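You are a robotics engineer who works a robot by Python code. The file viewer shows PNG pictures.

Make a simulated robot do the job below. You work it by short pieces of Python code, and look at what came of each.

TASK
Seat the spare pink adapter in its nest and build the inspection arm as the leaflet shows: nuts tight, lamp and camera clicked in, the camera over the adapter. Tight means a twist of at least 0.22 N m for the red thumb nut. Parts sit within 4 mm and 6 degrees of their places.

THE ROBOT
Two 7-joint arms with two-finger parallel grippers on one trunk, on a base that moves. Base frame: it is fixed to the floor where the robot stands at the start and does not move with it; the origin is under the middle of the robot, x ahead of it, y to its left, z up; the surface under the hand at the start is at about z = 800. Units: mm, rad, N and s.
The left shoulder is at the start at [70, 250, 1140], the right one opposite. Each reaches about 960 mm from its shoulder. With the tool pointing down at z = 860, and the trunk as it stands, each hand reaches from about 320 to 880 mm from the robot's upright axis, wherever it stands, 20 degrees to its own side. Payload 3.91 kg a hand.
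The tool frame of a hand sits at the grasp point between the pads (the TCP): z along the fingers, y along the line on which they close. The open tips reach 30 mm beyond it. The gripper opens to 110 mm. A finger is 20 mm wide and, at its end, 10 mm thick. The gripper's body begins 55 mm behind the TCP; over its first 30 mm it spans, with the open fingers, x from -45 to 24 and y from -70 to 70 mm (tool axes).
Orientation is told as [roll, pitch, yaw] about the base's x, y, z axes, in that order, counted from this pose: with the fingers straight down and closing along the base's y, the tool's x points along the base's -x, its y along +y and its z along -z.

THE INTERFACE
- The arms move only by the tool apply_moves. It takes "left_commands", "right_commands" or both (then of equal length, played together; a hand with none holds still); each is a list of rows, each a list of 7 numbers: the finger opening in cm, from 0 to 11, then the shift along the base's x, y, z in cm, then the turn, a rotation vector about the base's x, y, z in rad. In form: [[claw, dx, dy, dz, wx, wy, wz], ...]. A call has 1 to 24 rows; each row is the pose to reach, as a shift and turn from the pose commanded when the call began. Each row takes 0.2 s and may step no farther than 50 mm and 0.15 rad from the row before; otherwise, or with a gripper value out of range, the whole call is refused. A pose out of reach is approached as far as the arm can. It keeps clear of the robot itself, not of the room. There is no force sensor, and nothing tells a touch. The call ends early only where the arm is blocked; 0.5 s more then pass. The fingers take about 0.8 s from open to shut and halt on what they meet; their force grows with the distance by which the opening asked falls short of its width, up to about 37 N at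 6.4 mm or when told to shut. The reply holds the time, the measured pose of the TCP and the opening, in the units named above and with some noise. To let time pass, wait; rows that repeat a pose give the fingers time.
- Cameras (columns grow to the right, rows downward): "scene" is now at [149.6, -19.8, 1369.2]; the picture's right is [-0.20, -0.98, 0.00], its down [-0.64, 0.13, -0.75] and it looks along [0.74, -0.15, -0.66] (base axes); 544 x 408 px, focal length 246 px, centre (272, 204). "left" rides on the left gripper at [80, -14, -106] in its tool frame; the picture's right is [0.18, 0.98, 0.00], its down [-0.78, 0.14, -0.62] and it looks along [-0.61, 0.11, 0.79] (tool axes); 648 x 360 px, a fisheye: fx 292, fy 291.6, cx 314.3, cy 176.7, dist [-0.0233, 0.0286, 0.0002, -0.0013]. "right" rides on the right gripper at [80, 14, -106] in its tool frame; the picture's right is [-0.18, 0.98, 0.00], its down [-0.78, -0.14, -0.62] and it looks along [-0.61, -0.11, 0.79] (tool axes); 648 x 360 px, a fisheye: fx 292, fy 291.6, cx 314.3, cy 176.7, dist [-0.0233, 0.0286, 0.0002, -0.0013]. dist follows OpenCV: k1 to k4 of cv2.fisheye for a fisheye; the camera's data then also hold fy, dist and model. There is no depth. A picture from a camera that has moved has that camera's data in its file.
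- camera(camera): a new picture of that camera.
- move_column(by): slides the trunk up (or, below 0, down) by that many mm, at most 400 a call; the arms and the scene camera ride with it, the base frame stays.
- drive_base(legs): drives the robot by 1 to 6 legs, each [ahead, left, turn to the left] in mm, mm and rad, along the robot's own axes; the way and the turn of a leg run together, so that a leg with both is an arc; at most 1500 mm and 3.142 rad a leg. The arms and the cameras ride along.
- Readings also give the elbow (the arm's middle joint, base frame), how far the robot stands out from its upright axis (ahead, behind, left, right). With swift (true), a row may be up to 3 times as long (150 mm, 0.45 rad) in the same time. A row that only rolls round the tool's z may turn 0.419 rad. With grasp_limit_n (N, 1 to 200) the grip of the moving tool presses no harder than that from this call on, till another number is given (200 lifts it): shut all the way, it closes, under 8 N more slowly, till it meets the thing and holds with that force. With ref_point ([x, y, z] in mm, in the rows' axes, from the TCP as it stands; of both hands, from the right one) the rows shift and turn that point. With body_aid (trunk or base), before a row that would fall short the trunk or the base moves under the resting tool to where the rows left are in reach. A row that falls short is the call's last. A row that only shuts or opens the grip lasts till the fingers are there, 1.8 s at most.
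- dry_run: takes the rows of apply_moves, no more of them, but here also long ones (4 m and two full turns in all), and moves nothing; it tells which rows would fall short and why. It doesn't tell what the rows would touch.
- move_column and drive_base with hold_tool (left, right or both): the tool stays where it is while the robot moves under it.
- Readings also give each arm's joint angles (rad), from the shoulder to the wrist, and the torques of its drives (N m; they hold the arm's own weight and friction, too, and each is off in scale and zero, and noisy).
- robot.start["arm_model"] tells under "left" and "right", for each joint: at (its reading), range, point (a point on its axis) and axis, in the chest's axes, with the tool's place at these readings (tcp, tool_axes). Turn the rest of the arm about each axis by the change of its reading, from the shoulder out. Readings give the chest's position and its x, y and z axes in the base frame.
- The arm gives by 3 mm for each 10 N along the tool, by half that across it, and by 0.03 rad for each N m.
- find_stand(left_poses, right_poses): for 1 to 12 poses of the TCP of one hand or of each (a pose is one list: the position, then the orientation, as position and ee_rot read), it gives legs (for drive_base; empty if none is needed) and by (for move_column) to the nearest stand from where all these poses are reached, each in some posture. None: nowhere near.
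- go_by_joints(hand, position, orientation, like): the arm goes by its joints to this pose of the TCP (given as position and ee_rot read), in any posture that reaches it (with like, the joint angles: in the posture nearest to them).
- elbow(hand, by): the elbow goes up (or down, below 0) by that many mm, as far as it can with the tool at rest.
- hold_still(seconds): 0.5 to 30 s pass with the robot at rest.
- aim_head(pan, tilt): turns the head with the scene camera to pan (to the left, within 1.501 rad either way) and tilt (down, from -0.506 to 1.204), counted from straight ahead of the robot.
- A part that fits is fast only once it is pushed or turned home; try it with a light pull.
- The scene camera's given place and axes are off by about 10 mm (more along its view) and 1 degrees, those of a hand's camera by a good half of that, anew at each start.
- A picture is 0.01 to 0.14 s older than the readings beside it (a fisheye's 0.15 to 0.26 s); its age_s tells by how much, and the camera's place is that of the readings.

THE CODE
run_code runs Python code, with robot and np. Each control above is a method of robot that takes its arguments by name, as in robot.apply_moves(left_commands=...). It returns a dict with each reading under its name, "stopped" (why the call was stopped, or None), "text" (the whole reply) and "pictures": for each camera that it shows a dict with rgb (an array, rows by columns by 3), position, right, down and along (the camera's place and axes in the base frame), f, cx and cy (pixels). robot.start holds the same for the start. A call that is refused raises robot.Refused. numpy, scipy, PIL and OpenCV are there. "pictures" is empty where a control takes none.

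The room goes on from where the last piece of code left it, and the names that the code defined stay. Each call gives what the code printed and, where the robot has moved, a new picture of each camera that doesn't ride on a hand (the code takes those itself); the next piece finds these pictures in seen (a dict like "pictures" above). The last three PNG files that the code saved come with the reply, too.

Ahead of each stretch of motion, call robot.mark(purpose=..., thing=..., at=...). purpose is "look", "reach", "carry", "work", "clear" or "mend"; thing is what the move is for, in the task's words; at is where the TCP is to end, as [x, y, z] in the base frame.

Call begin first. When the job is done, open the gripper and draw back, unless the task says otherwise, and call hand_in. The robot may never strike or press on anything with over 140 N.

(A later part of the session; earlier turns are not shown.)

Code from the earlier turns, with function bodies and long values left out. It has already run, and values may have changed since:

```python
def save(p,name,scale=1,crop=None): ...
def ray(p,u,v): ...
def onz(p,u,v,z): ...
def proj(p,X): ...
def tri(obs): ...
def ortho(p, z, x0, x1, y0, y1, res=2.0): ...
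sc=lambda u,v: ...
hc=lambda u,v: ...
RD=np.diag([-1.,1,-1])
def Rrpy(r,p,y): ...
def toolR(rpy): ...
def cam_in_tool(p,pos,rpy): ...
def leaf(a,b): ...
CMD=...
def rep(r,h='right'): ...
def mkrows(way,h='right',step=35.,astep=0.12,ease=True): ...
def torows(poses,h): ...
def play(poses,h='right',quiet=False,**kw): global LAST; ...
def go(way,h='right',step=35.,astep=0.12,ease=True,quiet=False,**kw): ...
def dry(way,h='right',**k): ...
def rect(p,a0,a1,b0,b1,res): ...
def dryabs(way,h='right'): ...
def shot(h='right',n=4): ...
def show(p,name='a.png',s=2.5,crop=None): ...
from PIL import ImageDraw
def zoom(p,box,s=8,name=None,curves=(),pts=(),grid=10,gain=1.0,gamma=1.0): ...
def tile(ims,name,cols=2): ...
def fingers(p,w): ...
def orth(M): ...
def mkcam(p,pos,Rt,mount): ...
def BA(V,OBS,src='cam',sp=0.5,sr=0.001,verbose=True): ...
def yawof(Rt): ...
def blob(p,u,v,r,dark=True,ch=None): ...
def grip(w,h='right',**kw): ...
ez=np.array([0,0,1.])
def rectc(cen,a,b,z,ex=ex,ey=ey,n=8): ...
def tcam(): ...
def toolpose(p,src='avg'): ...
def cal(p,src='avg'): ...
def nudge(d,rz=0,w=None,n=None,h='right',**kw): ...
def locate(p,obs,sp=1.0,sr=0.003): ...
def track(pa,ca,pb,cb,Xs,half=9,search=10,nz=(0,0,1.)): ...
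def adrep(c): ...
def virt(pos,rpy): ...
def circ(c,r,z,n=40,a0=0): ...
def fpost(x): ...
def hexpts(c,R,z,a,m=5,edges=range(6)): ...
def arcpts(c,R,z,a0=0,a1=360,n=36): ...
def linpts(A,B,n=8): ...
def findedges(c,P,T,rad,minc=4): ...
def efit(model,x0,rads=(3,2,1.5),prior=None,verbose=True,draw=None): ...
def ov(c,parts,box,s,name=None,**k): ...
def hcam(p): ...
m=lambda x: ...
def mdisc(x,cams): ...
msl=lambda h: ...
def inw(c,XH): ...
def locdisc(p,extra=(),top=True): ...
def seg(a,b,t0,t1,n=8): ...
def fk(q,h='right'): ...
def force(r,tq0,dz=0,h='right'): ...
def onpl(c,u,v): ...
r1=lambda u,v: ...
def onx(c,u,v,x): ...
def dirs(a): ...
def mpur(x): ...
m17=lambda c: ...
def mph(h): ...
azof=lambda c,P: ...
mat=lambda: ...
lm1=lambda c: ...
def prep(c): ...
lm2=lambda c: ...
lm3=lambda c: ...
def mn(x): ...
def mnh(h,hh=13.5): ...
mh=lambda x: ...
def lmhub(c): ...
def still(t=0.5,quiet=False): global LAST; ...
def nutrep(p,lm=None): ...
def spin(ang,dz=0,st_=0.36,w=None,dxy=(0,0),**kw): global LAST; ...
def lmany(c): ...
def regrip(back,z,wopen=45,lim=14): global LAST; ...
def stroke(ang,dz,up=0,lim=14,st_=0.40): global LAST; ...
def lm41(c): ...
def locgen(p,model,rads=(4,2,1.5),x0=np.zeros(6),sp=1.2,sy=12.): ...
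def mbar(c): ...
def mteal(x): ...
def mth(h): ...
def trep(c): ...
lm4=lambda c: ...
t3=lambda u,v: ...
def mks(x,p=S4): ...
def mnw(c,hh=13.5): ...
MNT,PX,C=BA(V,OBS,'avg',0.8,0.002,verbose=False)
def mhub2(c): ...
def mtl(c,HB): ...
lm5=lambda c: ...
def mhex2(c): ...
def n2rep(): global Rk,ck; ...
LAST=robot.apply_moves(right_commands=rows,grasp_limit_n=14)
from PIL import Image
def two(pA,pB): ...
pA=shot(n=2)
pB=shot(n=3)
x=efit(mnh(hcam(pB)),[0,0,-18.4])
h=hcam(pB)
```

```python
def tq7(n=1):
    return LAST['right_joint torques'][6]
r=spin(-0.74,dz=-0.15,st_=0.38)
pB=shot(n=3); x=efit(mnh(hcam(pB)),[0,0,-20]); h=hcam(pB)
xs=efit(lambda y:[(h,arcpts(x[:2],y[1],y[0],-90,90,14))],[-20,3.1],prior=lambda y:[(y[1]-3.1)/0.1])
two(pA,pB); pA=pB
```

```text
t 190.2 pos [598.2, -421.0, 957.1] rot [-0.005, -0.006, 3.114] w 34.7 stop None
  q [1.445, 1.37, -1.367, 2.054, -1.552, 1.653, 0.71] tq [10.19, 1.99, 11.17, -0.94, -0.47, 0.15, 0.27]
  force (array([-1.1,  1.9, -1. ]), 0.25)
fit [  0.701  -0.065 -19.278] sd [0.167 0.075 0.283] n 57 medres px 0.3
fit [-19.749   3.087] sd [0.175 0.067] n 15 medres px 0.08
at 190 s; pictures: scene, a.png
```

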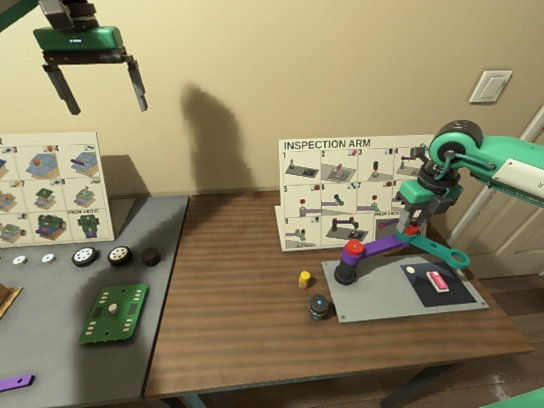

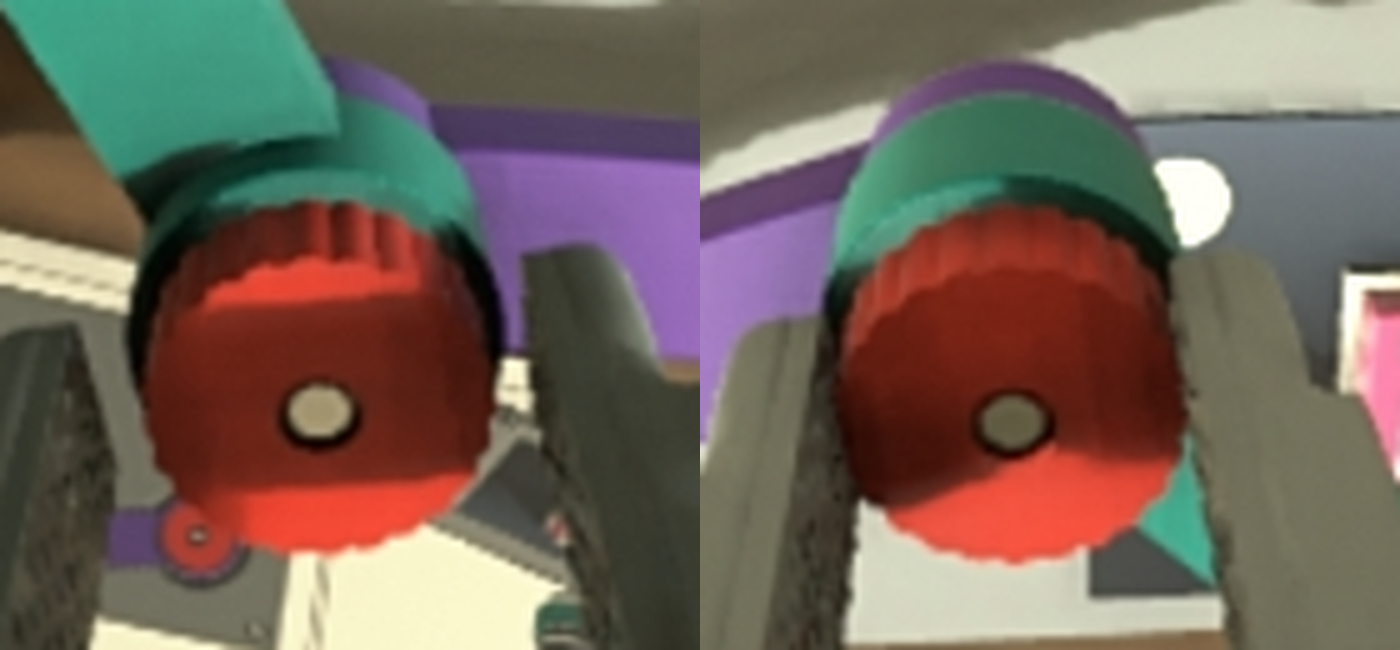

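```python
grip(0,grasp_limit_n=32)
pA=shot(n=3)
r=spin(-0.13,st_=0.07)
pB=shot(n=3)
two(pA,pB)
```

```text
t 190.6 pos [598.2, -421.0, 957.1] rot [-0.005, -0.004, 3.112] w 34.2 stop None
  q [1.445, 1.37, -1.367, 2.054, -1.552, 1.651, 0.712] tq [10.23, 2.28, 11.13, -1.23, -0.69, 0.05, 0.27]
t 191.4 pos [598.5, -420.6, 956.9] rot [-0.005, 0.001, 2.993] w 34.2 stop None
  q [1.44, 1.374, -1.36, 2.059, -1.555, 1.648, 0.834] tq [9.52, 3.14, 10.46, -0.12, -0.49, 0.39, 0.46]
  force (array([-0.2,  2.7,  0.3]), 0.44)
at 191 s; pictures: scene, a.png
```

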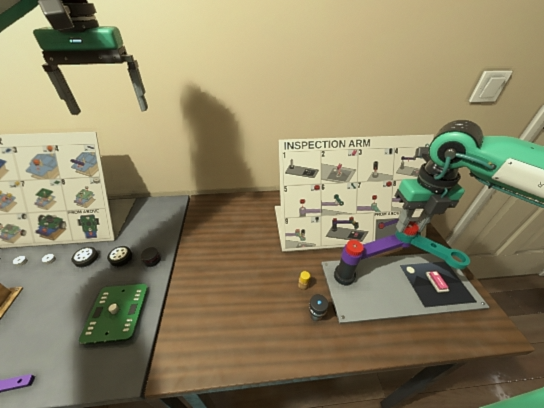

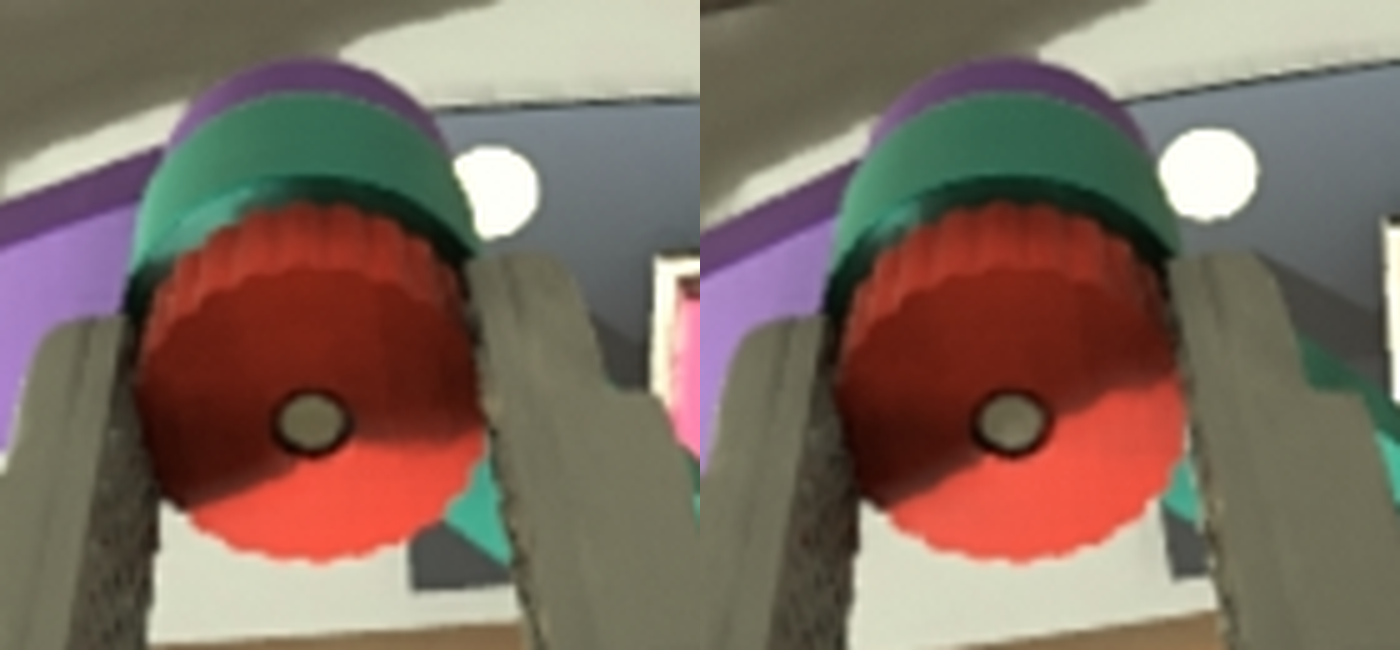

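```python
def getc(n):
    return C[n] if n in C else cal(globals()[n])
LP=np.array([579,-166,828.])
ims=[];nm=[]
for i in range(0,54):
    n='R%d'%i; 
    try: c=getc(n)
    except Exception as e: print(n,e); continue
    uv=proj(c,LP)[0]; d=np.linalg.norm(LP-c['position'])
    if 15<uv[0]<633 and 15<uv[1]<345:
        u,v=uv.astype(int); a=c['rgb'][max(0,v-25):v+25,max(0,u-25):u+25].astype(int)
        ny=((a[...,0]>150)&(a[...,1]>110)&(a[...,2]<80)&(a[...,0]-a[...,2]>110)).sum()
        el=np.degrees(np.arcsin((c['position'][2]-LP[2])/d))
        if ny>30: print(n,uv.round(),round(d),'el',round(el),'az',round(azof(c,LP)),ny); nm.append(n)
for n in nm:
    c=getc(n); uv=proj(c,LP)[0]; im=zoom(c,(uv[0]-30,uv[1]-30,uv[0]+30,uv[1]+30),6,grid=0); ImageDraw.Draw(im).text((3,3),n,fill=(255,255,255)); ims.append(im)
tile(ims[:20],'a.png',5)
```

```text
R0 [377. 120.] 468 el 61 az -165 53
R11 [442. 174.] 269 el 46 az 121 386
R12 [468. 217.] 231 el 37 az 122 381
R26 [426. 115.] 287 el 58 az -121 57
R27 [425. 115.] 282 el 58 az -122 66
R28 [425. 115.] 282 el 58 az -122 76
R29 [427. 116.] 281 el 58 az -122 63
R30 [428. 116.] 283 el 57 az -121 55
R31 [427. 120.] 278 el 57 az -122 61
R32 [429. 121.] 275 el 57 az -122 93
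R33 [430. 122.] 275 el 56 az -122 92
R34 [210.  15.] 243 el 70 az -43 162
R36 [422. 138.] 276 el 54 az -118 66
R39 [192.  70.] 253 el 62 az -50 164
R40 [196. 100.] 262 el 59 az -56 192
R41 [205. 122.] 268 el 57 az -59 141
R42 [499. 144.] 210 el 44 az 34 668
R43 [527. 176.] 185 el 36 az 33 861
R50 [555.  47.] 360 el 42 az -108 72
at 191 s; pictures: a.png
```

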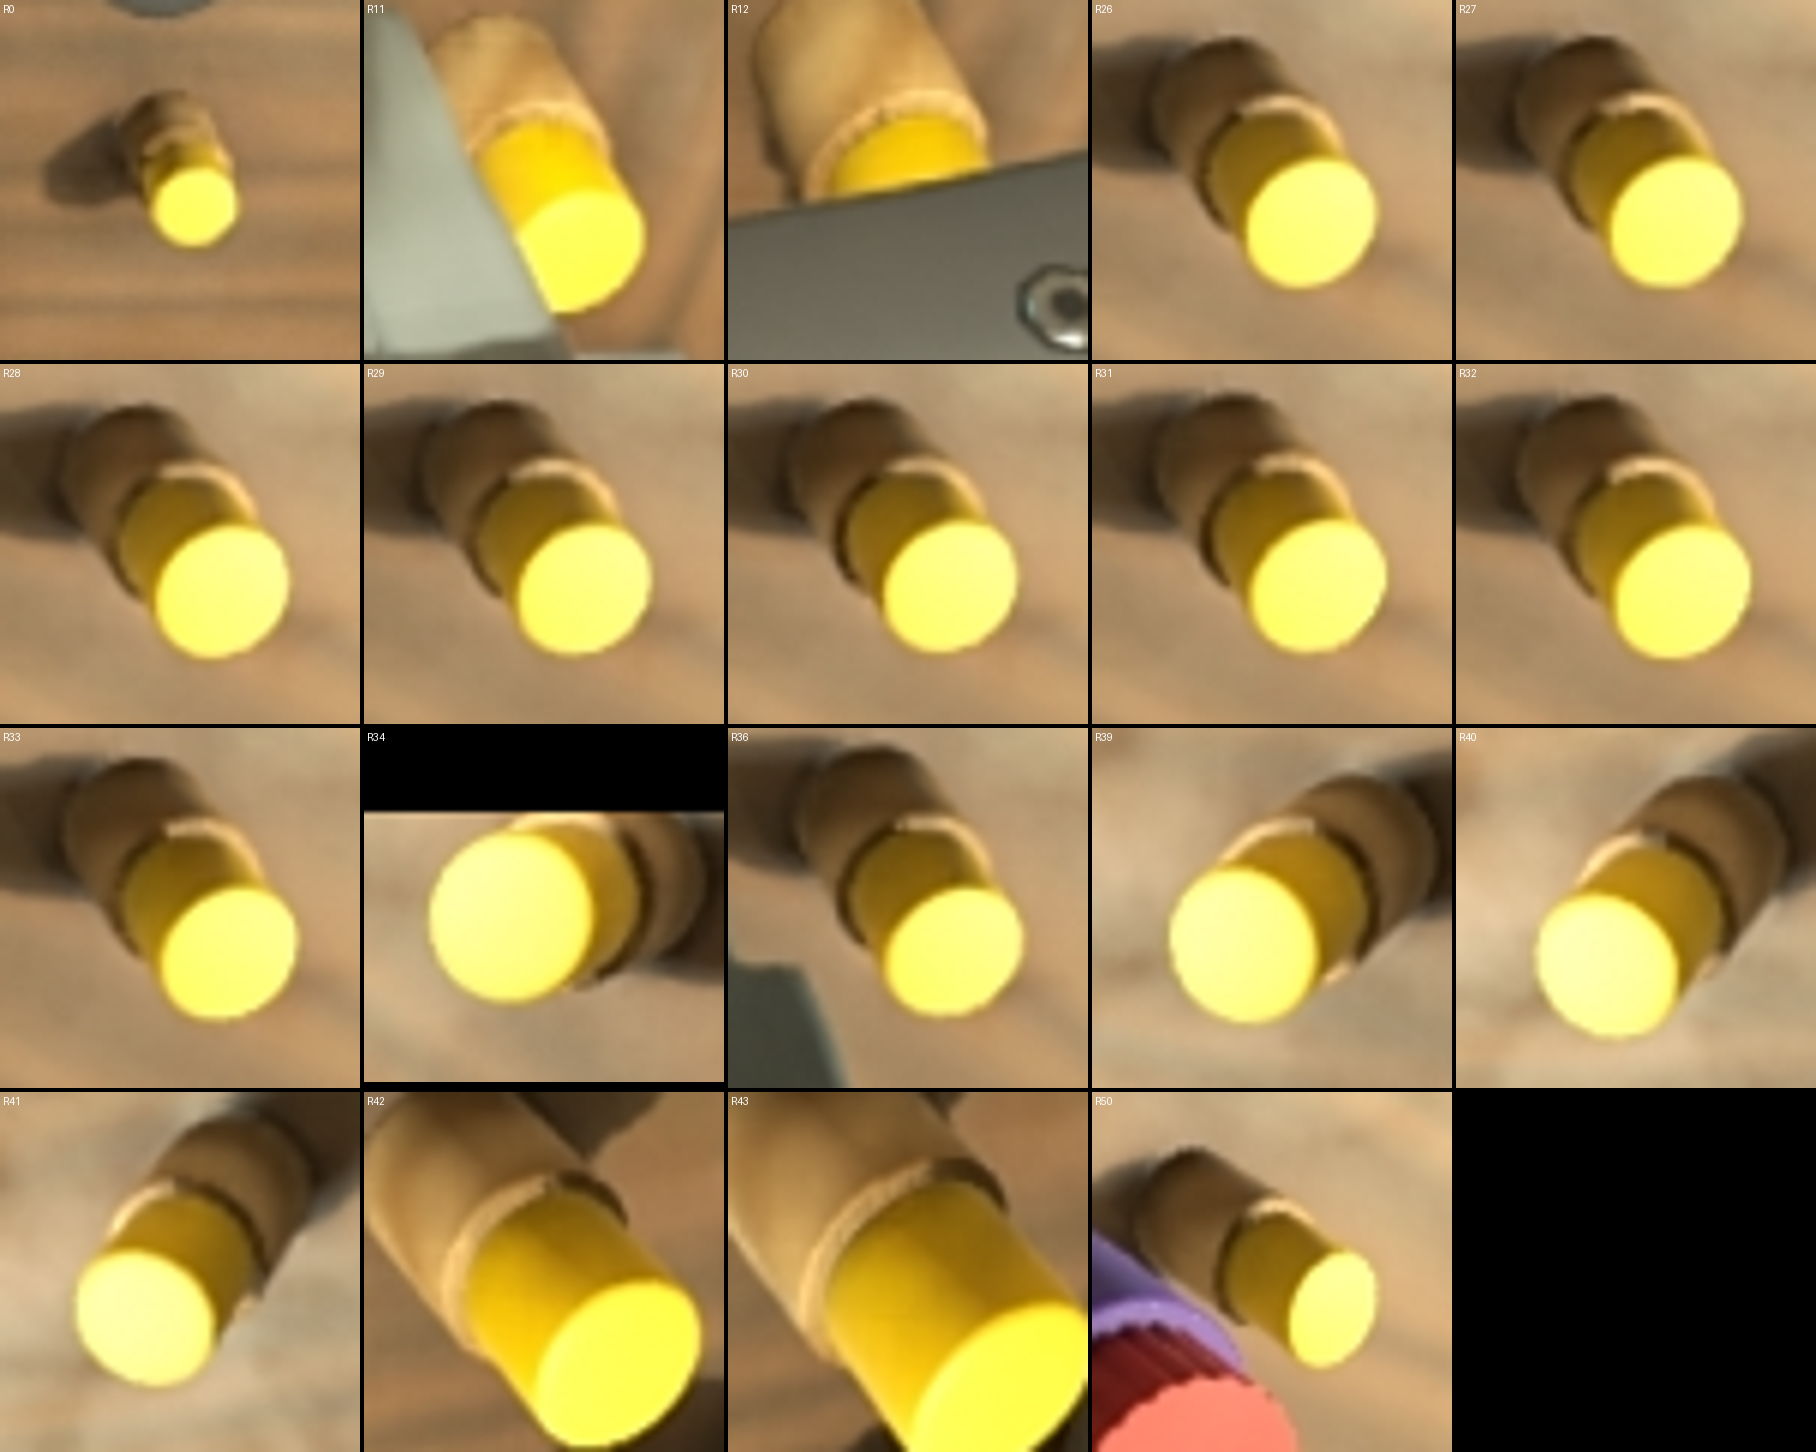

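```python
vs=['R0','R11','R26','R42','R50']
def mlamp(x):
    o=[]
    for n in vs:
        c=C[n]; az=azof(c,x)
        if n=='R11': o.append((c,arcpts(x[:2],x[3],x[2],az+10,az+170,14))) if False else o.append((c,arcpts(x[:2],x[3],x[2],az-190,az-10,14)))
        else: o.append((c,arcpts(x[:2],x[3],x[2],n=28)))
        o.append((c,arcpts(x[:2],x[3],x[4],az-55,az+25,10)))
        o.append((c,arcpts(x[:2],x[5],x[4],az-55,az+25,10)))
        if n!='R42': o.append((c,arcpts(x[:2],x[5],x[6],az-55,az+25,10)))
    return o
# init via centroids
def ycent(c,X):
    u,v=proj(c,X)[0].astype(int); a=c['rgb'].astype(int); m=(a[...,0]>235)&(a[...,1]>235)&(a[...,2]<170); mm=np.zeros_like(m); mm[v-22:v+22,u-22:u+22]=1; m&=mm
    ys,xs=np.nonzero(m); return xs.mean(),ys.mean()
X,res=tri([(C[n],*ycent(C[n],[579,-166,843])) for n in ['R0','R26','R42','R50']]); print(X,res)
xl=efit(mlamp,[X[0],X[1],X[2],10,X[2]-21,12,799],rads=(2,1.5,1.2))
ims=[]
for n in vs:
    c=C[n]; uv=proj(c,LP)[0]; ims.append(ov(c,[e for cc,e in mlamp(xl) if cc is c],(uv[0]-36,uv[1]-36,uv[0]+36,uv[1]+36),7,grid=0))
tile(ims,'a.png',3)
```

```text
[ 577.704 -166.035  843.494] [array([ 0.1, -0. ]), array([-0., -0.]), array([0.1, 0.1]), array([-0.1,  0. ])]
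fit [ 577.772 -166.208  843.899   10.966  821.9     11.413  797.083] sd [0.046 0.048 0.059 0.039 0.133 0.115 0.261] n 263 medres px 0.25
at 191 s; pictures: a.png
```

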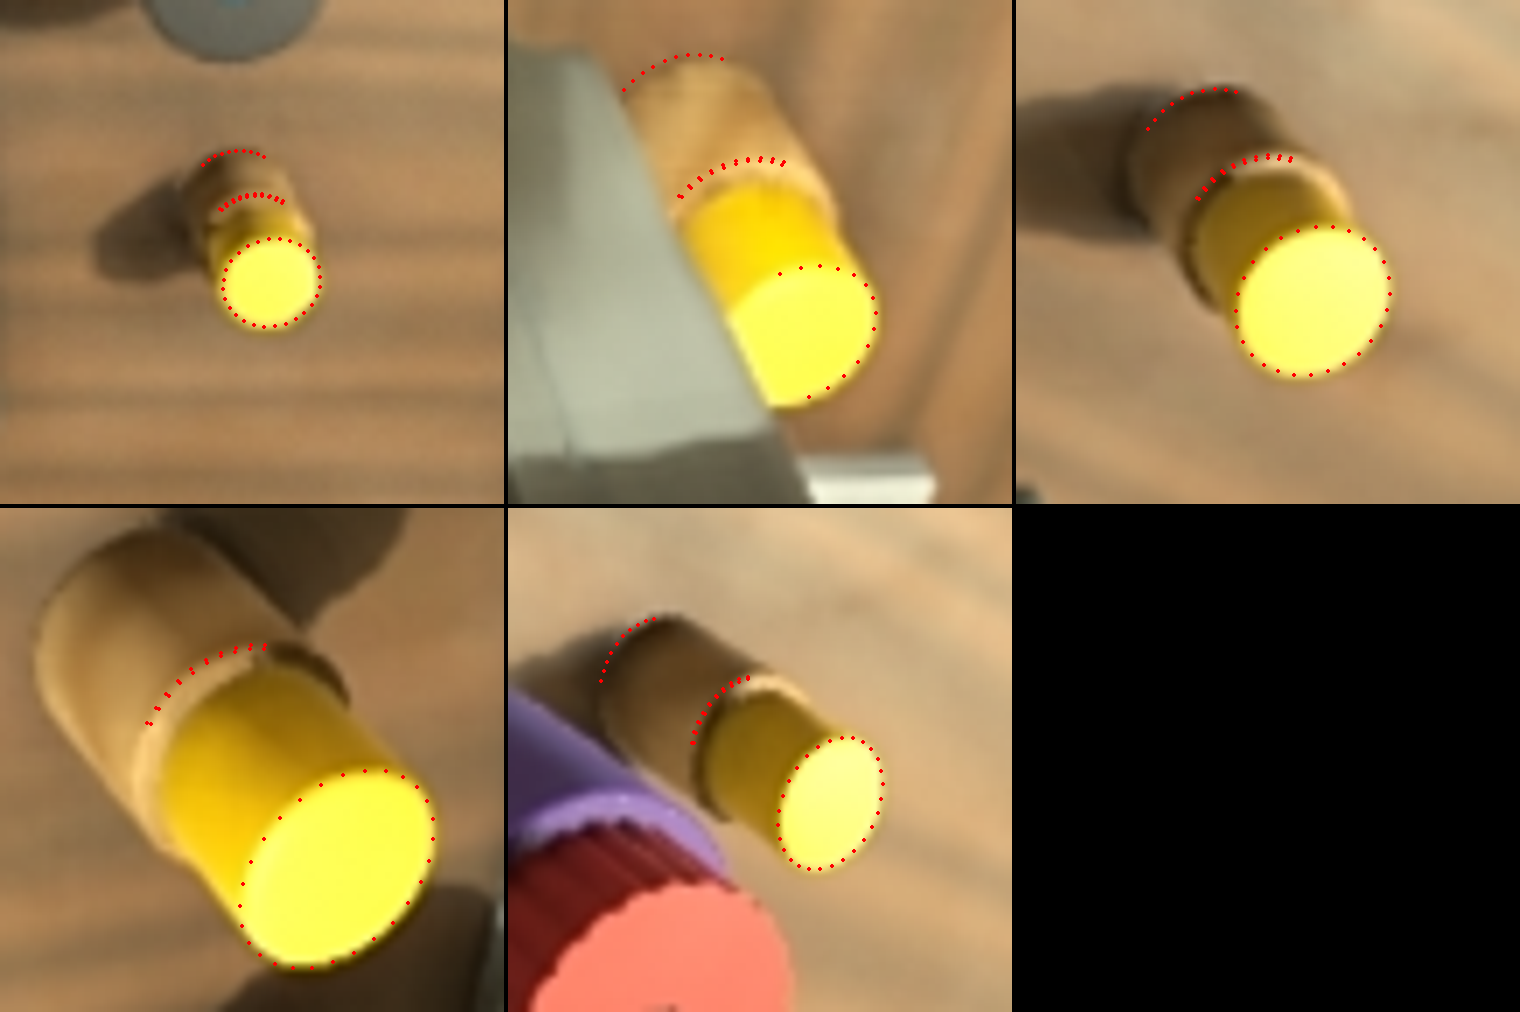

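```python
xl=efit(mlamp,[577.77,-166.2,843.9,10.97,825.5,13,799],rads=(1.5,1.2))
ims=[]
for n in vs:
    c=C[n]; uv=proj(c,LP)[0]; ims.append(ov(c,[e for cc,e in mlamp(xl) if cc is c],(uv[0]-36,uv[1]-36,uv[0]+36,uv[1]+36),7,grid=0))
tile(ims,'a.png',3)
CP=np.array([500.4,-170.3,832.])
ims=[];nm=[]
for i in range(0,54):
    n='R%d'%i; c=getc(n)
    uv=proj(c,CP)[0]; d=np.linalg.norm(CP-c['position'])
    if 15<uv[0]<633 and 10<uv[1]<230:
        el=np.degrees(np.arcsin((c['position'][2]-CP[2])/d))
        print(n,uv.round(),round(d),'el',round(el),'az',round(azof(c,CP))); nm.append(n)
for n in nm:
    if n in ('R27','R28','R29','R30','R31','R32','R33'): continue
    c=getc(n); uv=proj(c,CP)[0]; im=zoom(c,(uv[0]-45,uv[1]-45,uv[0]+45,uv[1]+45),4,grid=0,gamma=0.7); ImageDraw.Draw(im).text((3,3),n,fill=(255,255,255)); ims.append(im)
tile(ims[:25],'b.png',5)
```

```text
fit [ 577.927 -166.273  843.897   10.898  825.499   13.736  800.984] sd [0.041 0.048 0.061 0.038 0.098 0.108 0.328] n 263 medres px 0.21
R0 [370.  75.] 433 el 70 az -159
R5 [ 67. 192.] 348 el 29 az -73
R9 [ 50. 217.] 382 el 24 az -75
R11 [357. 188.] 251 el 49 az 96
R26 [459.  41.] 270 el 62 az -91
R27 [458.  39.] 265 el 62 az -90
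R28 [458.  39.] 265 el 62 az -90
R29 [460.  39.] 264 el 62 az -90
R30 [460.  40.] 266 el 62 az -90
R31 [461.  43.] 261 el 61 az -91
R32 [464.  43.] 258 el 61 az -90
R33 [464.  44.] 257 el 61 az -91
R34 [175.  97.] 269 el 56 az -21
R35 [442. 143.] 285 el 51 az -77
R36 [468.  66.] 260 el 58 az -89
R37 [444. 144.] 283 el 51 az -78
R38 [443. 146.] 282 el 51 az -78
R39 [199. 152.] 282 el 51 az -29
R40 [223. 174.] 290 el 49 az -35
R41 [245. 188.] 295 el 48 az -39
R42 [502. 221.] 263 el 33 az 23
R44 [69. 38.] 373 el 44 az -59
R45 [55. 41.] 360 el 41 az -60
R46 [47. 43.] 352 el 40 az -59
R47 [35. 51.] 341 el 38 az -59
R51 [573.  61.] 355 el 42 az -86
R52 [573.  63.] 356 el 41 az -86
R53 [514. 187.] 392 el 37 az -82
at 191 s; pictures: a.png, b.png
```

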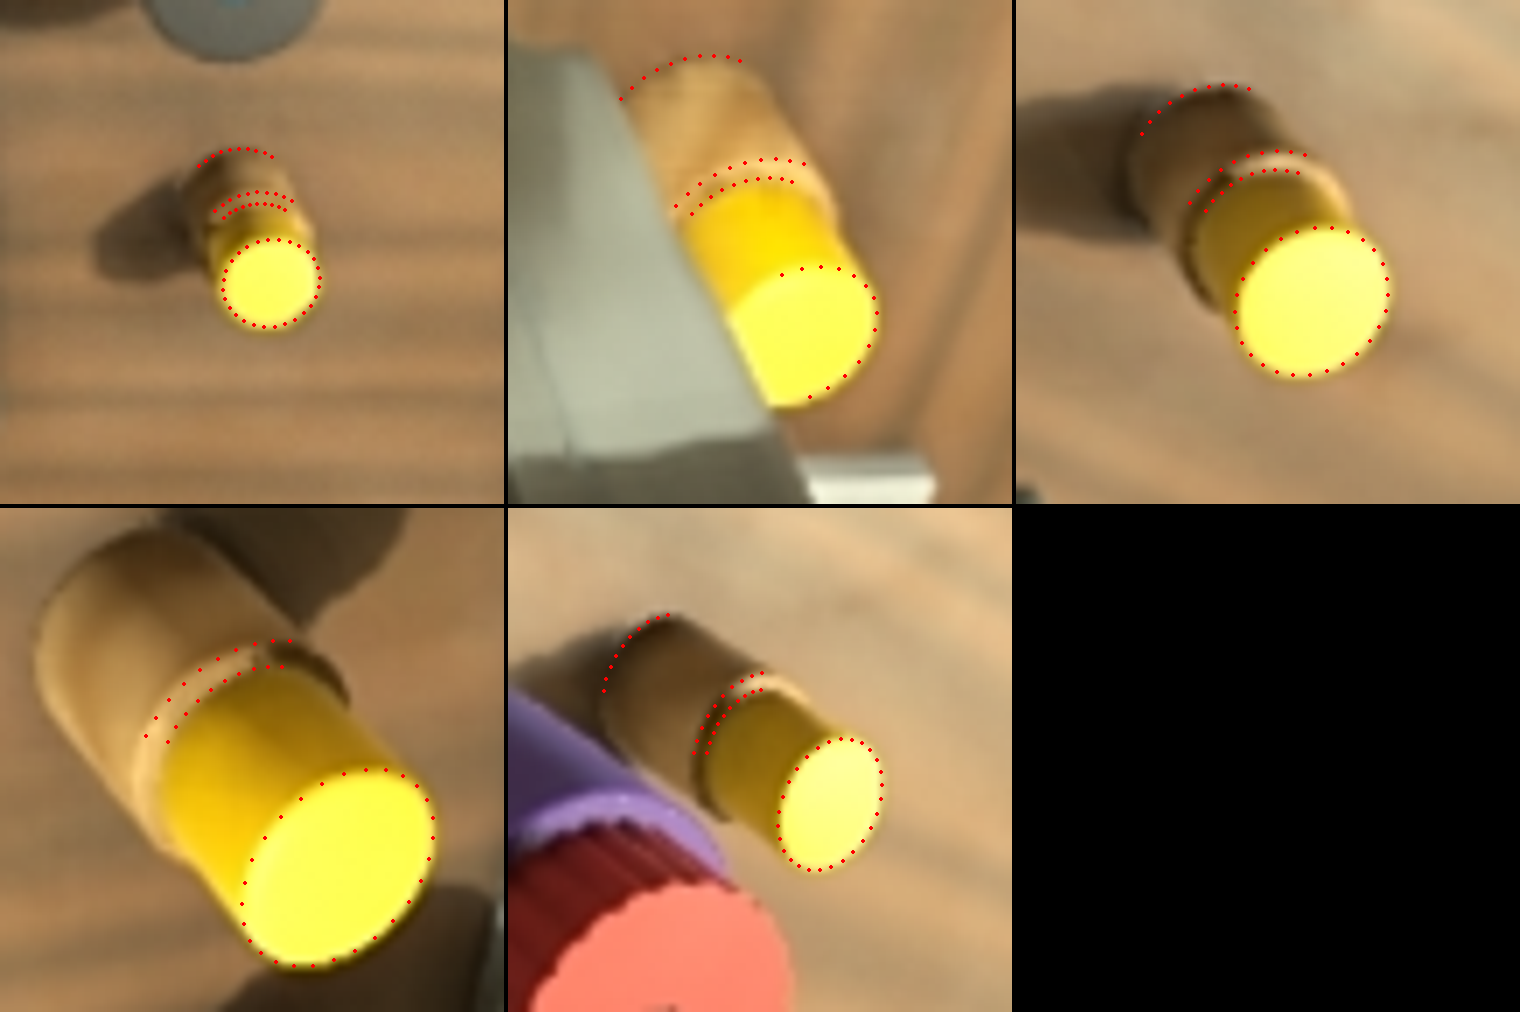

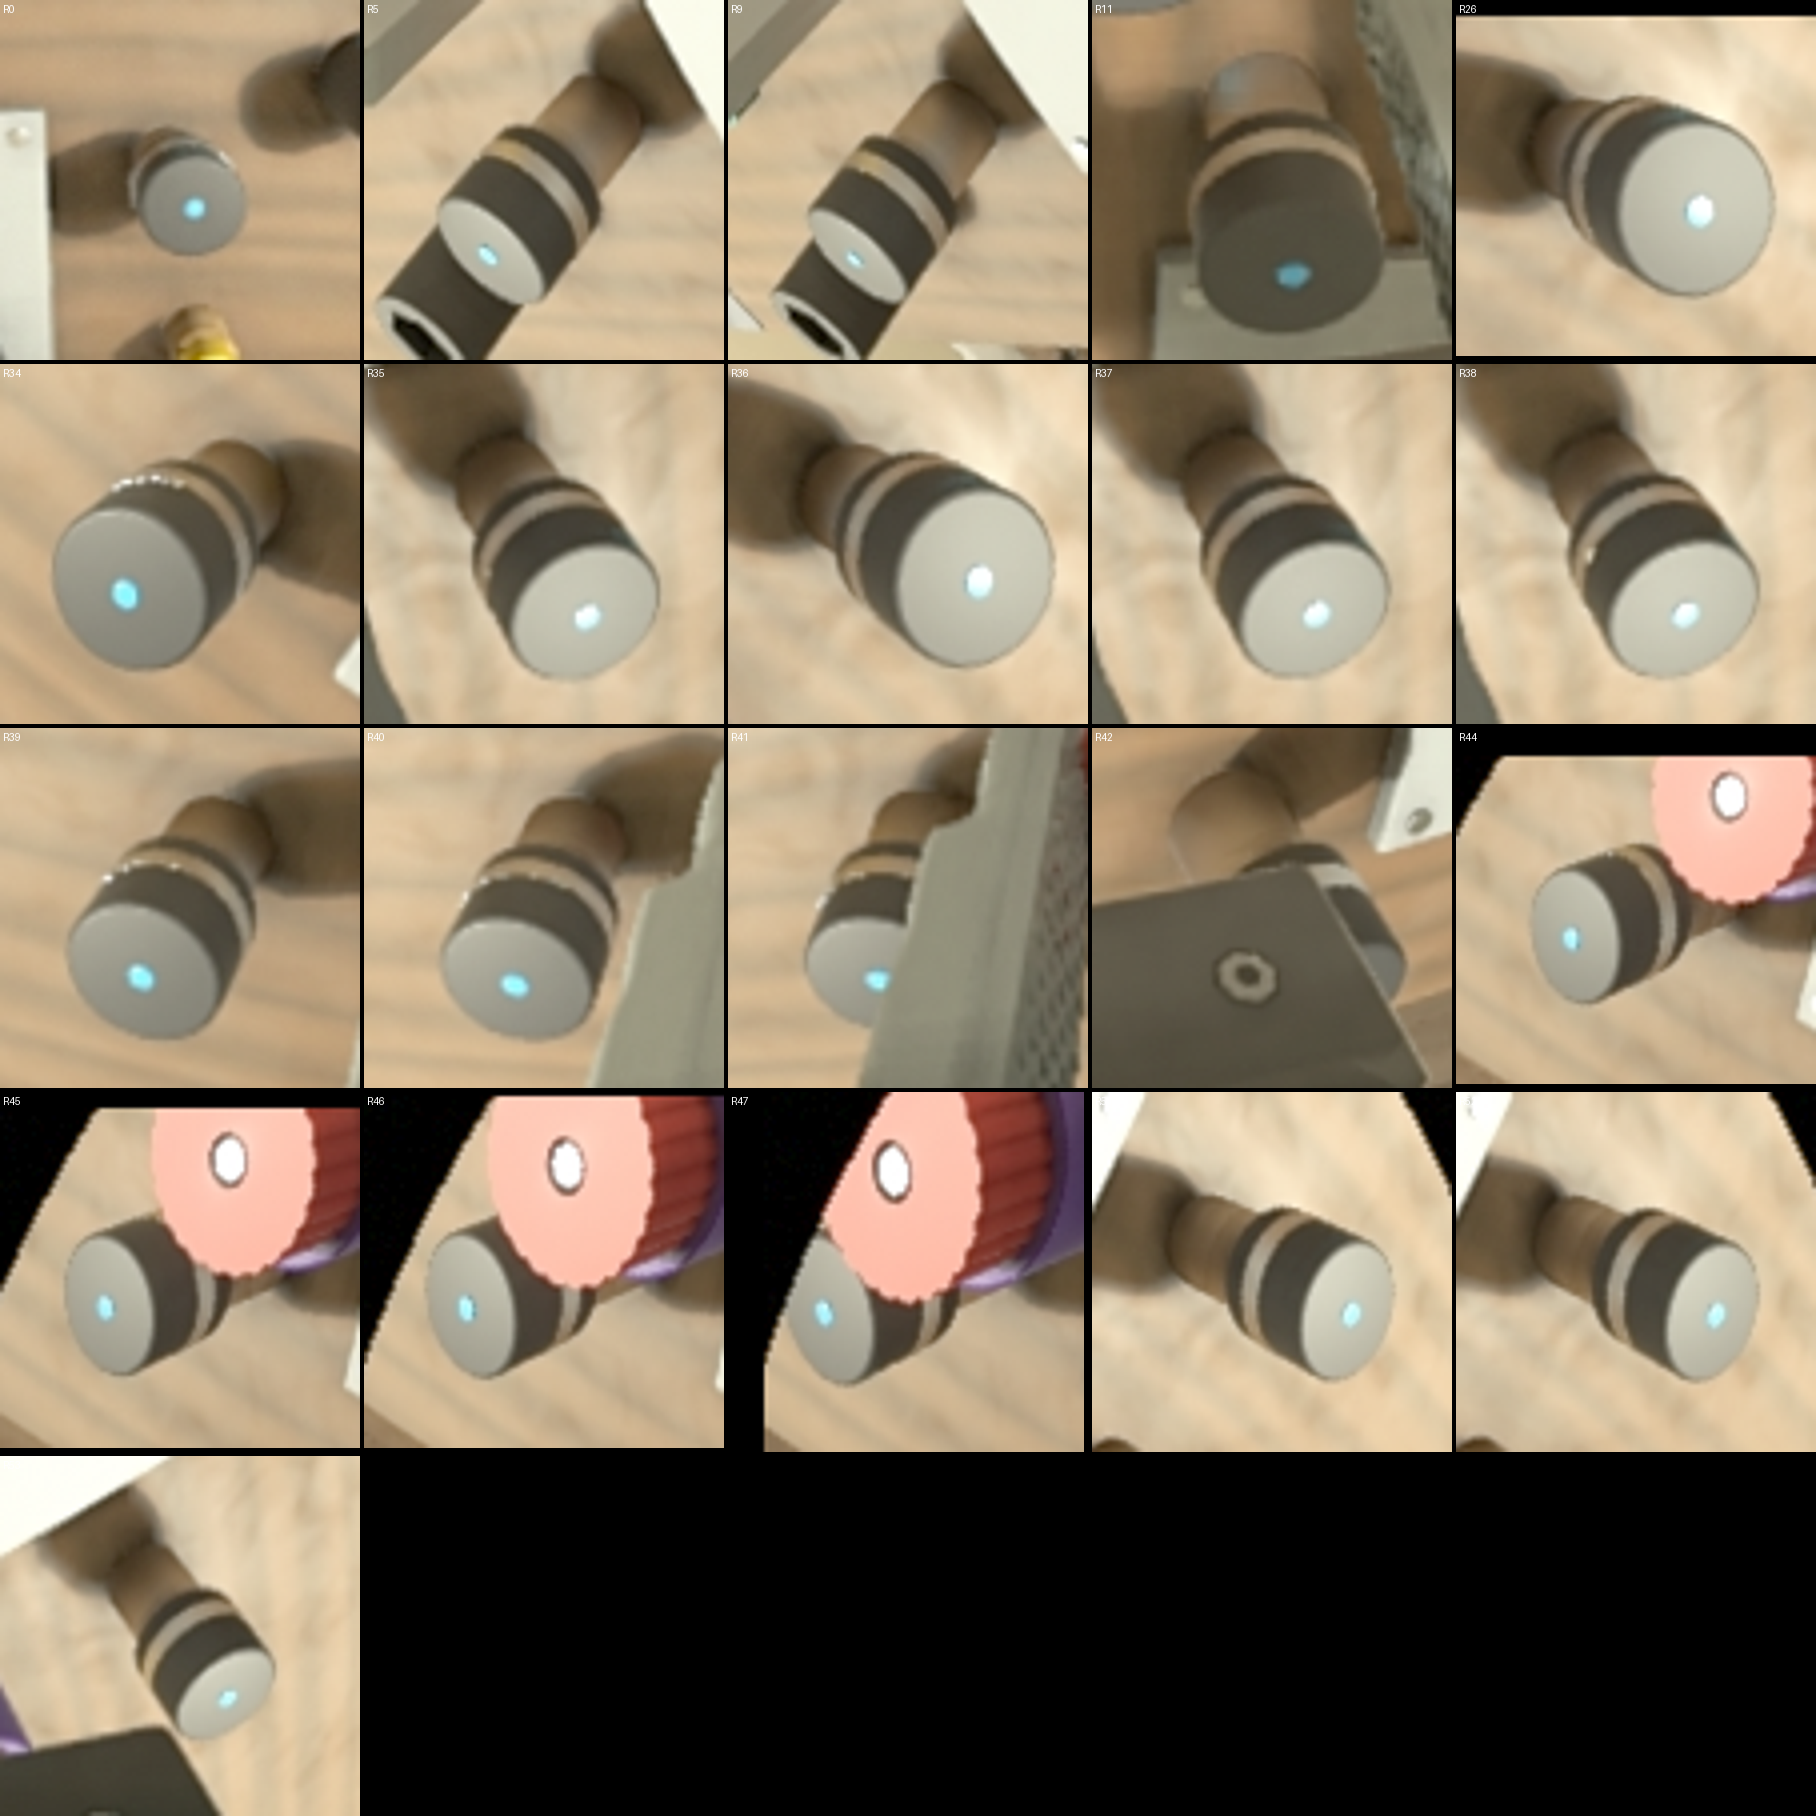

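```python
LAMP=xl[:3].copy()
vc=['R0','R5','R11','R26','R44']
def mcamp(x):
    o=[]
    for n in vc:
        c=C[n]; az=azof(c,x)
        o.append((c,arcpts(x[:2],x[3],x[2],n=28) if n!='R11' else arcpts(x[:2],x[3],x[2],az+100,az+260,14)))
        if n in('R5','R11','R26'):
            o.append((c,arcpts(x[:2],x[3],x[4],az-50,az+50,10)))
        if n in('R5','R11'):
            o.append((c,arcpts(x[:2],x[5],x[6],az-60,az+60,10)))
            for s in(1,-1):
                a=np.radians(az+s*88); P=np.array([x[0]+x[5]*np.cos(a),x[1]+x[5]*np.sin(a),0])
                o.append((c,linpts(P+801*ez,P+(815 if n=='R5' else 806)*ez,5)))
    return o
xc=efit(mcamp,[500.4,-170.3,858,18,828,14,799],rads=(3,2,1.2))
ims=[]
for n in vc:
    c=C[n]; uv=proj(c,CP)[0]; ims.append(ov(c,[e for cc,e in mcamp(xc) if cc is c],(uv[0]-45,uv[1]-45,uv[0]+45,uv[1]+45),6,grid=0,gamma=0.7))
tile(ims,'a.png',3)
```

```text
fit [ 500.302 -169.977  859.465   18.21   830.343   13.685  801.684] sd [0.053 0.067 0.073 0.054 0.137 0.089 0.238] n 185 medres px 0.19
at 191 s; pictures: a.png
```

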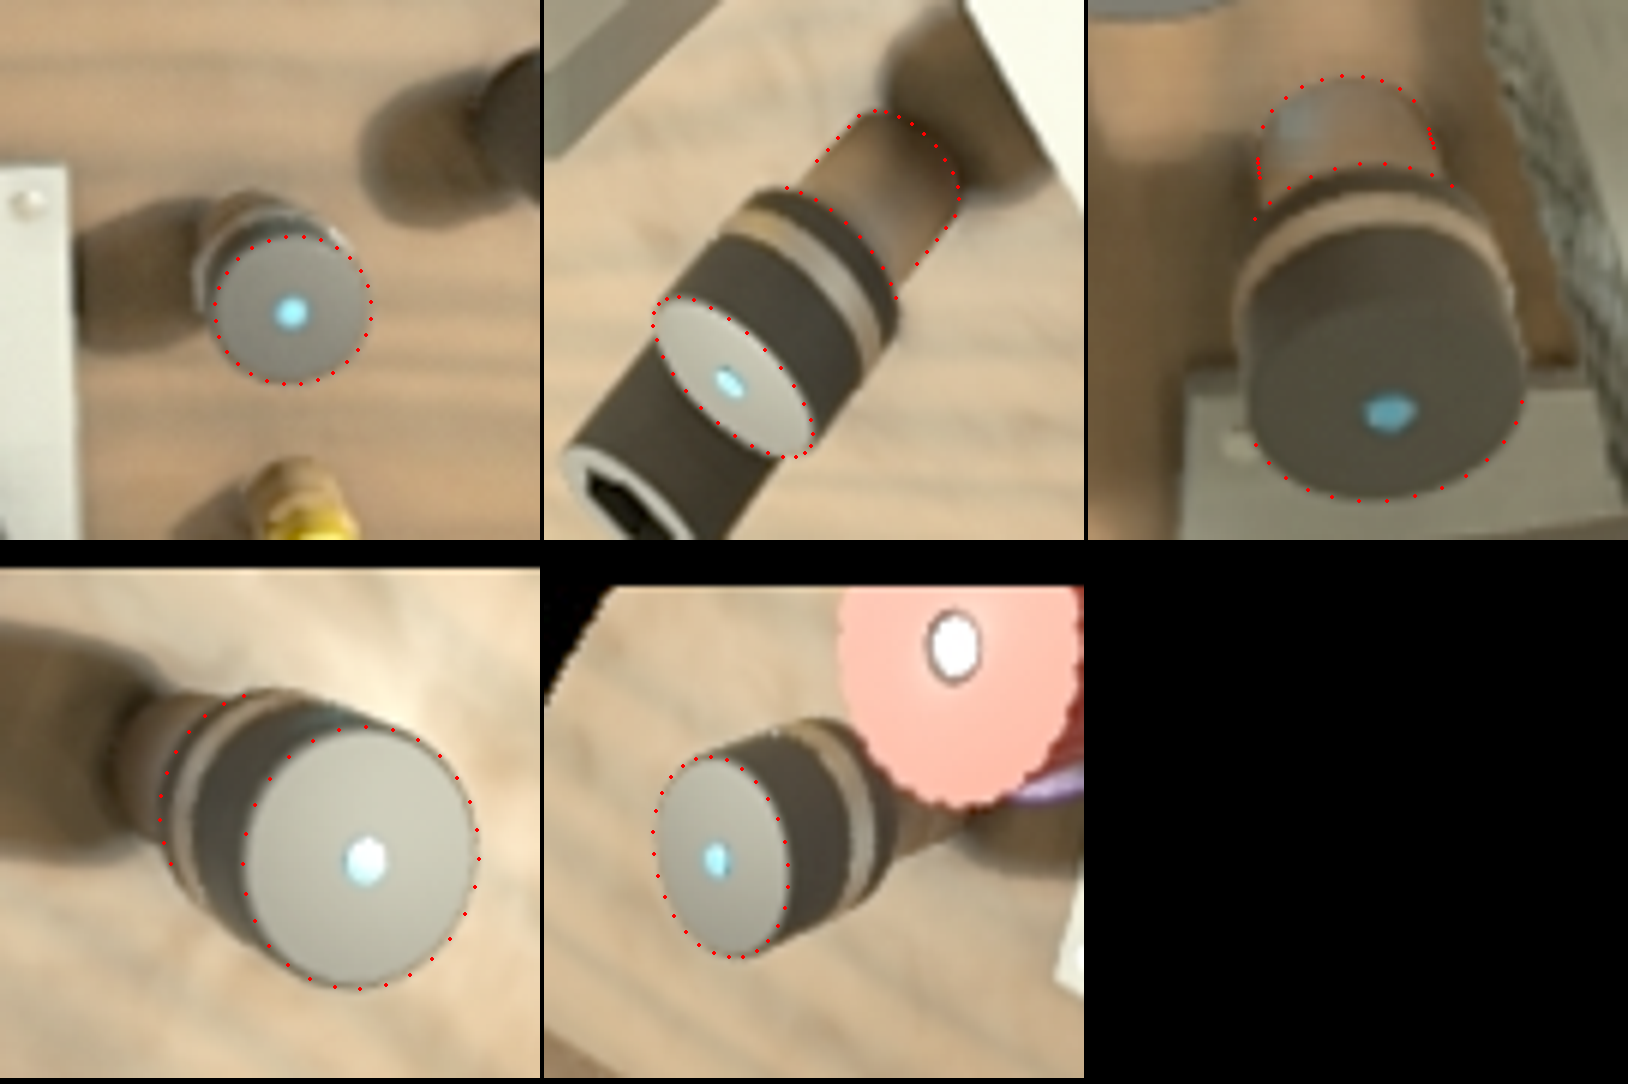

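```python
CAMP=xc[:3].copy(); XC=xc.copy(); XL=xl.copy()
p0=CMD['right'][0].copy(); print(p0)
YL=-2.46
robot.mark(purpose="clear",thing="red thumb nut on the teal link",at=[float(p0[0]),float(p0[1]),988])
grip(46)
go([(p0+[0,0,28],None,46)],step=20,ease=False)
robot.mark(purpose="reach",thing="yellow lamp",at=[577.9,-166.3,858.5])
go([([592,-380,992],(0,0,-3.15),44),([580,-215,985],(0,0,-2.6),40),([577.9,-172,945],(0,0,YL),38),([577.9,-166.3,892],(0,0,YL),38)],step=42)
still(quiet=True); rep(LAST)
R60=shot()
Image.fromarray(R60['rgb']).resize((1296,720),Image.LANCZOS).save('a.png')
```

```text
[ 597.   -423.4   959.45]
t 191.9 pos [597.0, -422.3, 957.4] rot [-0.008, 0.0, 2.974] w 46.3 stop None
  q [1.44, 1.374, -1.36, 2.058, -1.555, 1.648, 0.848] tq [9.63, 2.21, 10.62, 0.65, 0.11, 0.03, 0.04]
t 192.7 pos [598.3, -422.6, 986.3] rot [-0.008, 0.002, 2.972] w 46.3 stop None
  q [1.503, 1.368, -1.356, 2.049, -1.515, 1.7, 0.853] tq [10.38, 0.49, 10.51, 0.04, 0.13, 0.08, -0.02]
t 196.0 pos [579.8, -164.4, 892.3] rot [-0.005, -0.005, -2.463] w 38.3 stop None
  q [1.417, 0.801, -1.51, 2.185, -1.684, 1.592, 0.698] tq [15.31, 1.25, 10.27, 2.28, 0.1, 0.09, -0.02]
t 196.5 pos [579.8, -164.5, 892.3] rot [-0.005, -0.005, -2.463] w 38.3 stop None
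  q [1.417, 0.801, -1.51, 2.185, -1.684, 1.592, 0.698] tq [15.02, 0.74, 10.11, 2.33, 0.05, 0.11, -0.03]
at 196 s; pictures: scene, a.png
```

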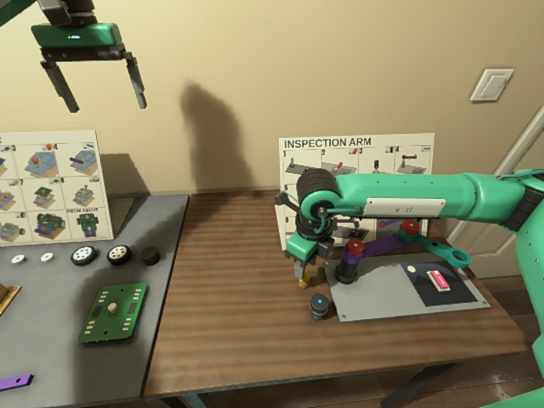

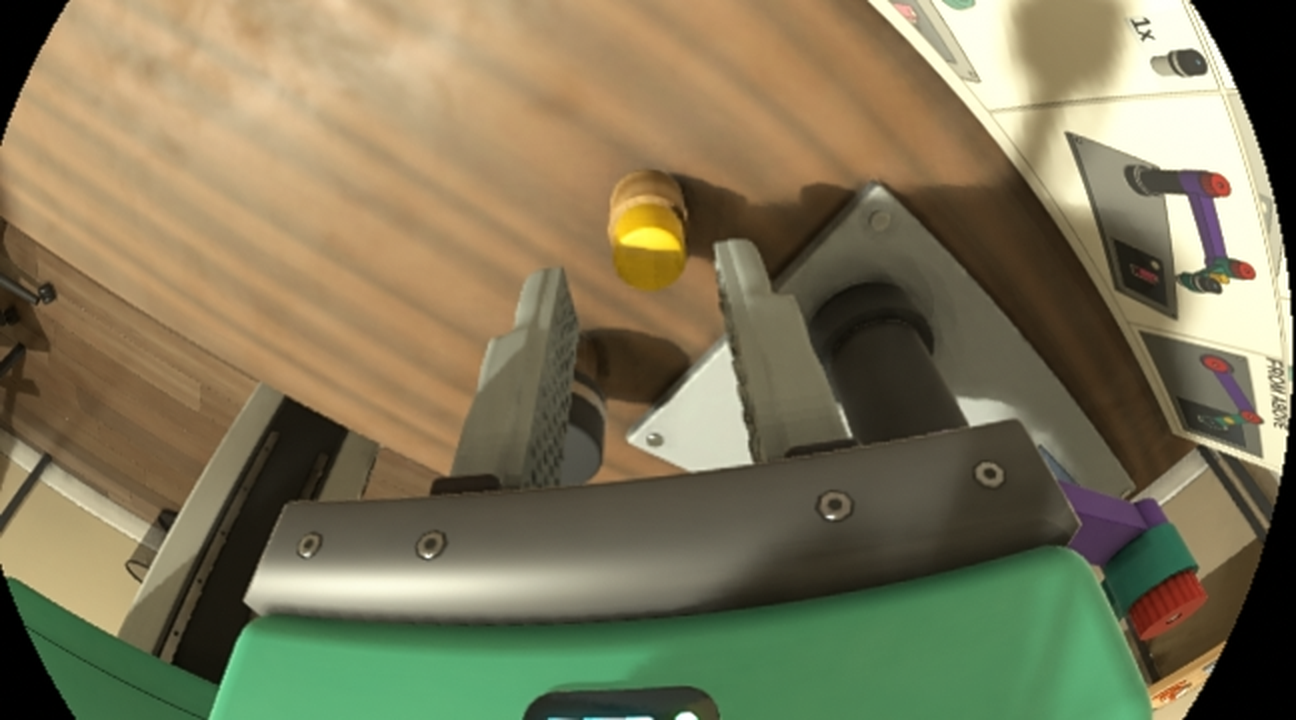

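```python
h=hcam(R60); c=cal(R60)
x0=RD.T@c['tR'].T@(LAMP-c['tp']); print('pred in hand',x0)
def mlh(h,stand=True):
    def m(x):
        o=[(h,arcpts(x[:2],10.9,x[2],-85,85,16)),(h,arcpts(x[:2],10.9,x[2],130,230,12)),(h,arcpts(x[:2],10.9,x[2]-18.4,130,230,10))]
        if stand: o+=[(h,arcpts(x[:2],13.7,x[2]-18.4,120,240,10)),(h,arcpts(x[:2],13.7,x[2]-43,130,230,10))]
        return o
    return m
x=efit(mlh(h),x0,rads=(3,2,1.2),prior=lambda x:[(x[2]-x0[2])/1.0])
print(inw(c,x), c['tp'], CMD['right'][0])
ov(h,[e for _,e in mlh(h)(x)],(280,70,370,160),9,'a.png',grid=0)
```

```text
pred in hand [  2.212   0.59  -48.631]
fit [  3.885   1.319 -51.28 ] sd [0.203 0.072 0.422] n 57 medres px 0.19
[ 577.069 -167.891  841.253] [ 579.591 -164.433  892.518] [ 577.9 -166.3  892. ]
at 196 s; pictures: a.png
```

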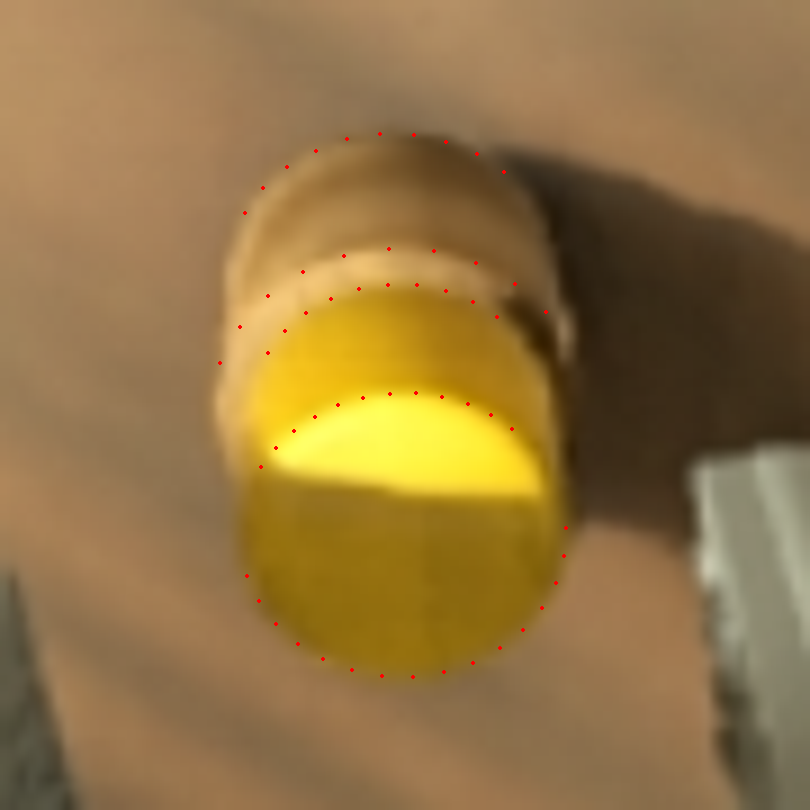

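```python
def lmL(c):
    az=azof(c,LAMP)
    return [seg('plFL','plNL',0.03,0.3,8),seg('plFL','plNL',0.65,0.97,8),seg('plFL','plFR',0.02,0.4,12),seg('plNL','plNR',0.01,0.1,5)]
c2,parts=locgen(R60,lmL,rads=(3,2,1.2))
print(c2['tp'],RD.T@c2['tR'].T@(LAMP-c2['tp']))
def lmL2(c):
    az=azof(c,LAMP)
    return lmL(c)+[arcpts(LAMP,10.9,843.9,az+95,az+265,16),arcpts(LAMP,10.9,843.9,az-50,az+50,12),arcpts(LAMP,10.9,825.5,az-50,az+50,10)]
c3,parts=locgen(R60,lmL2,rads=(3,2,1.2))
xh=RD.T@c3['tR'].T@(LAMP-c3['tp']); print(c3['tp'],xh)
ov(c3,parts,(290,70,570,250),5,'a.png',grid=0)
```

```text
fit [-1.923  0.419 -1.244  0.132  0.083  3.341] sd [0.282 0.241 0.335 1.978 1.802 1.381] n 39 medres px 0.08
[ 577.667 -164.014  891.275] [  0.995   2.124 -47.374]
fit [-0.337  0.743 -0.636  0.048  4.226 -3.202] sd [0.177 0.13  0.38  1.707 2.095 1.185] n 77 medres px 0.3
[ 579.254 -163.69   891.882] [  2.261   1.514 -47.996]
at 196 s; pictures: a.png
```

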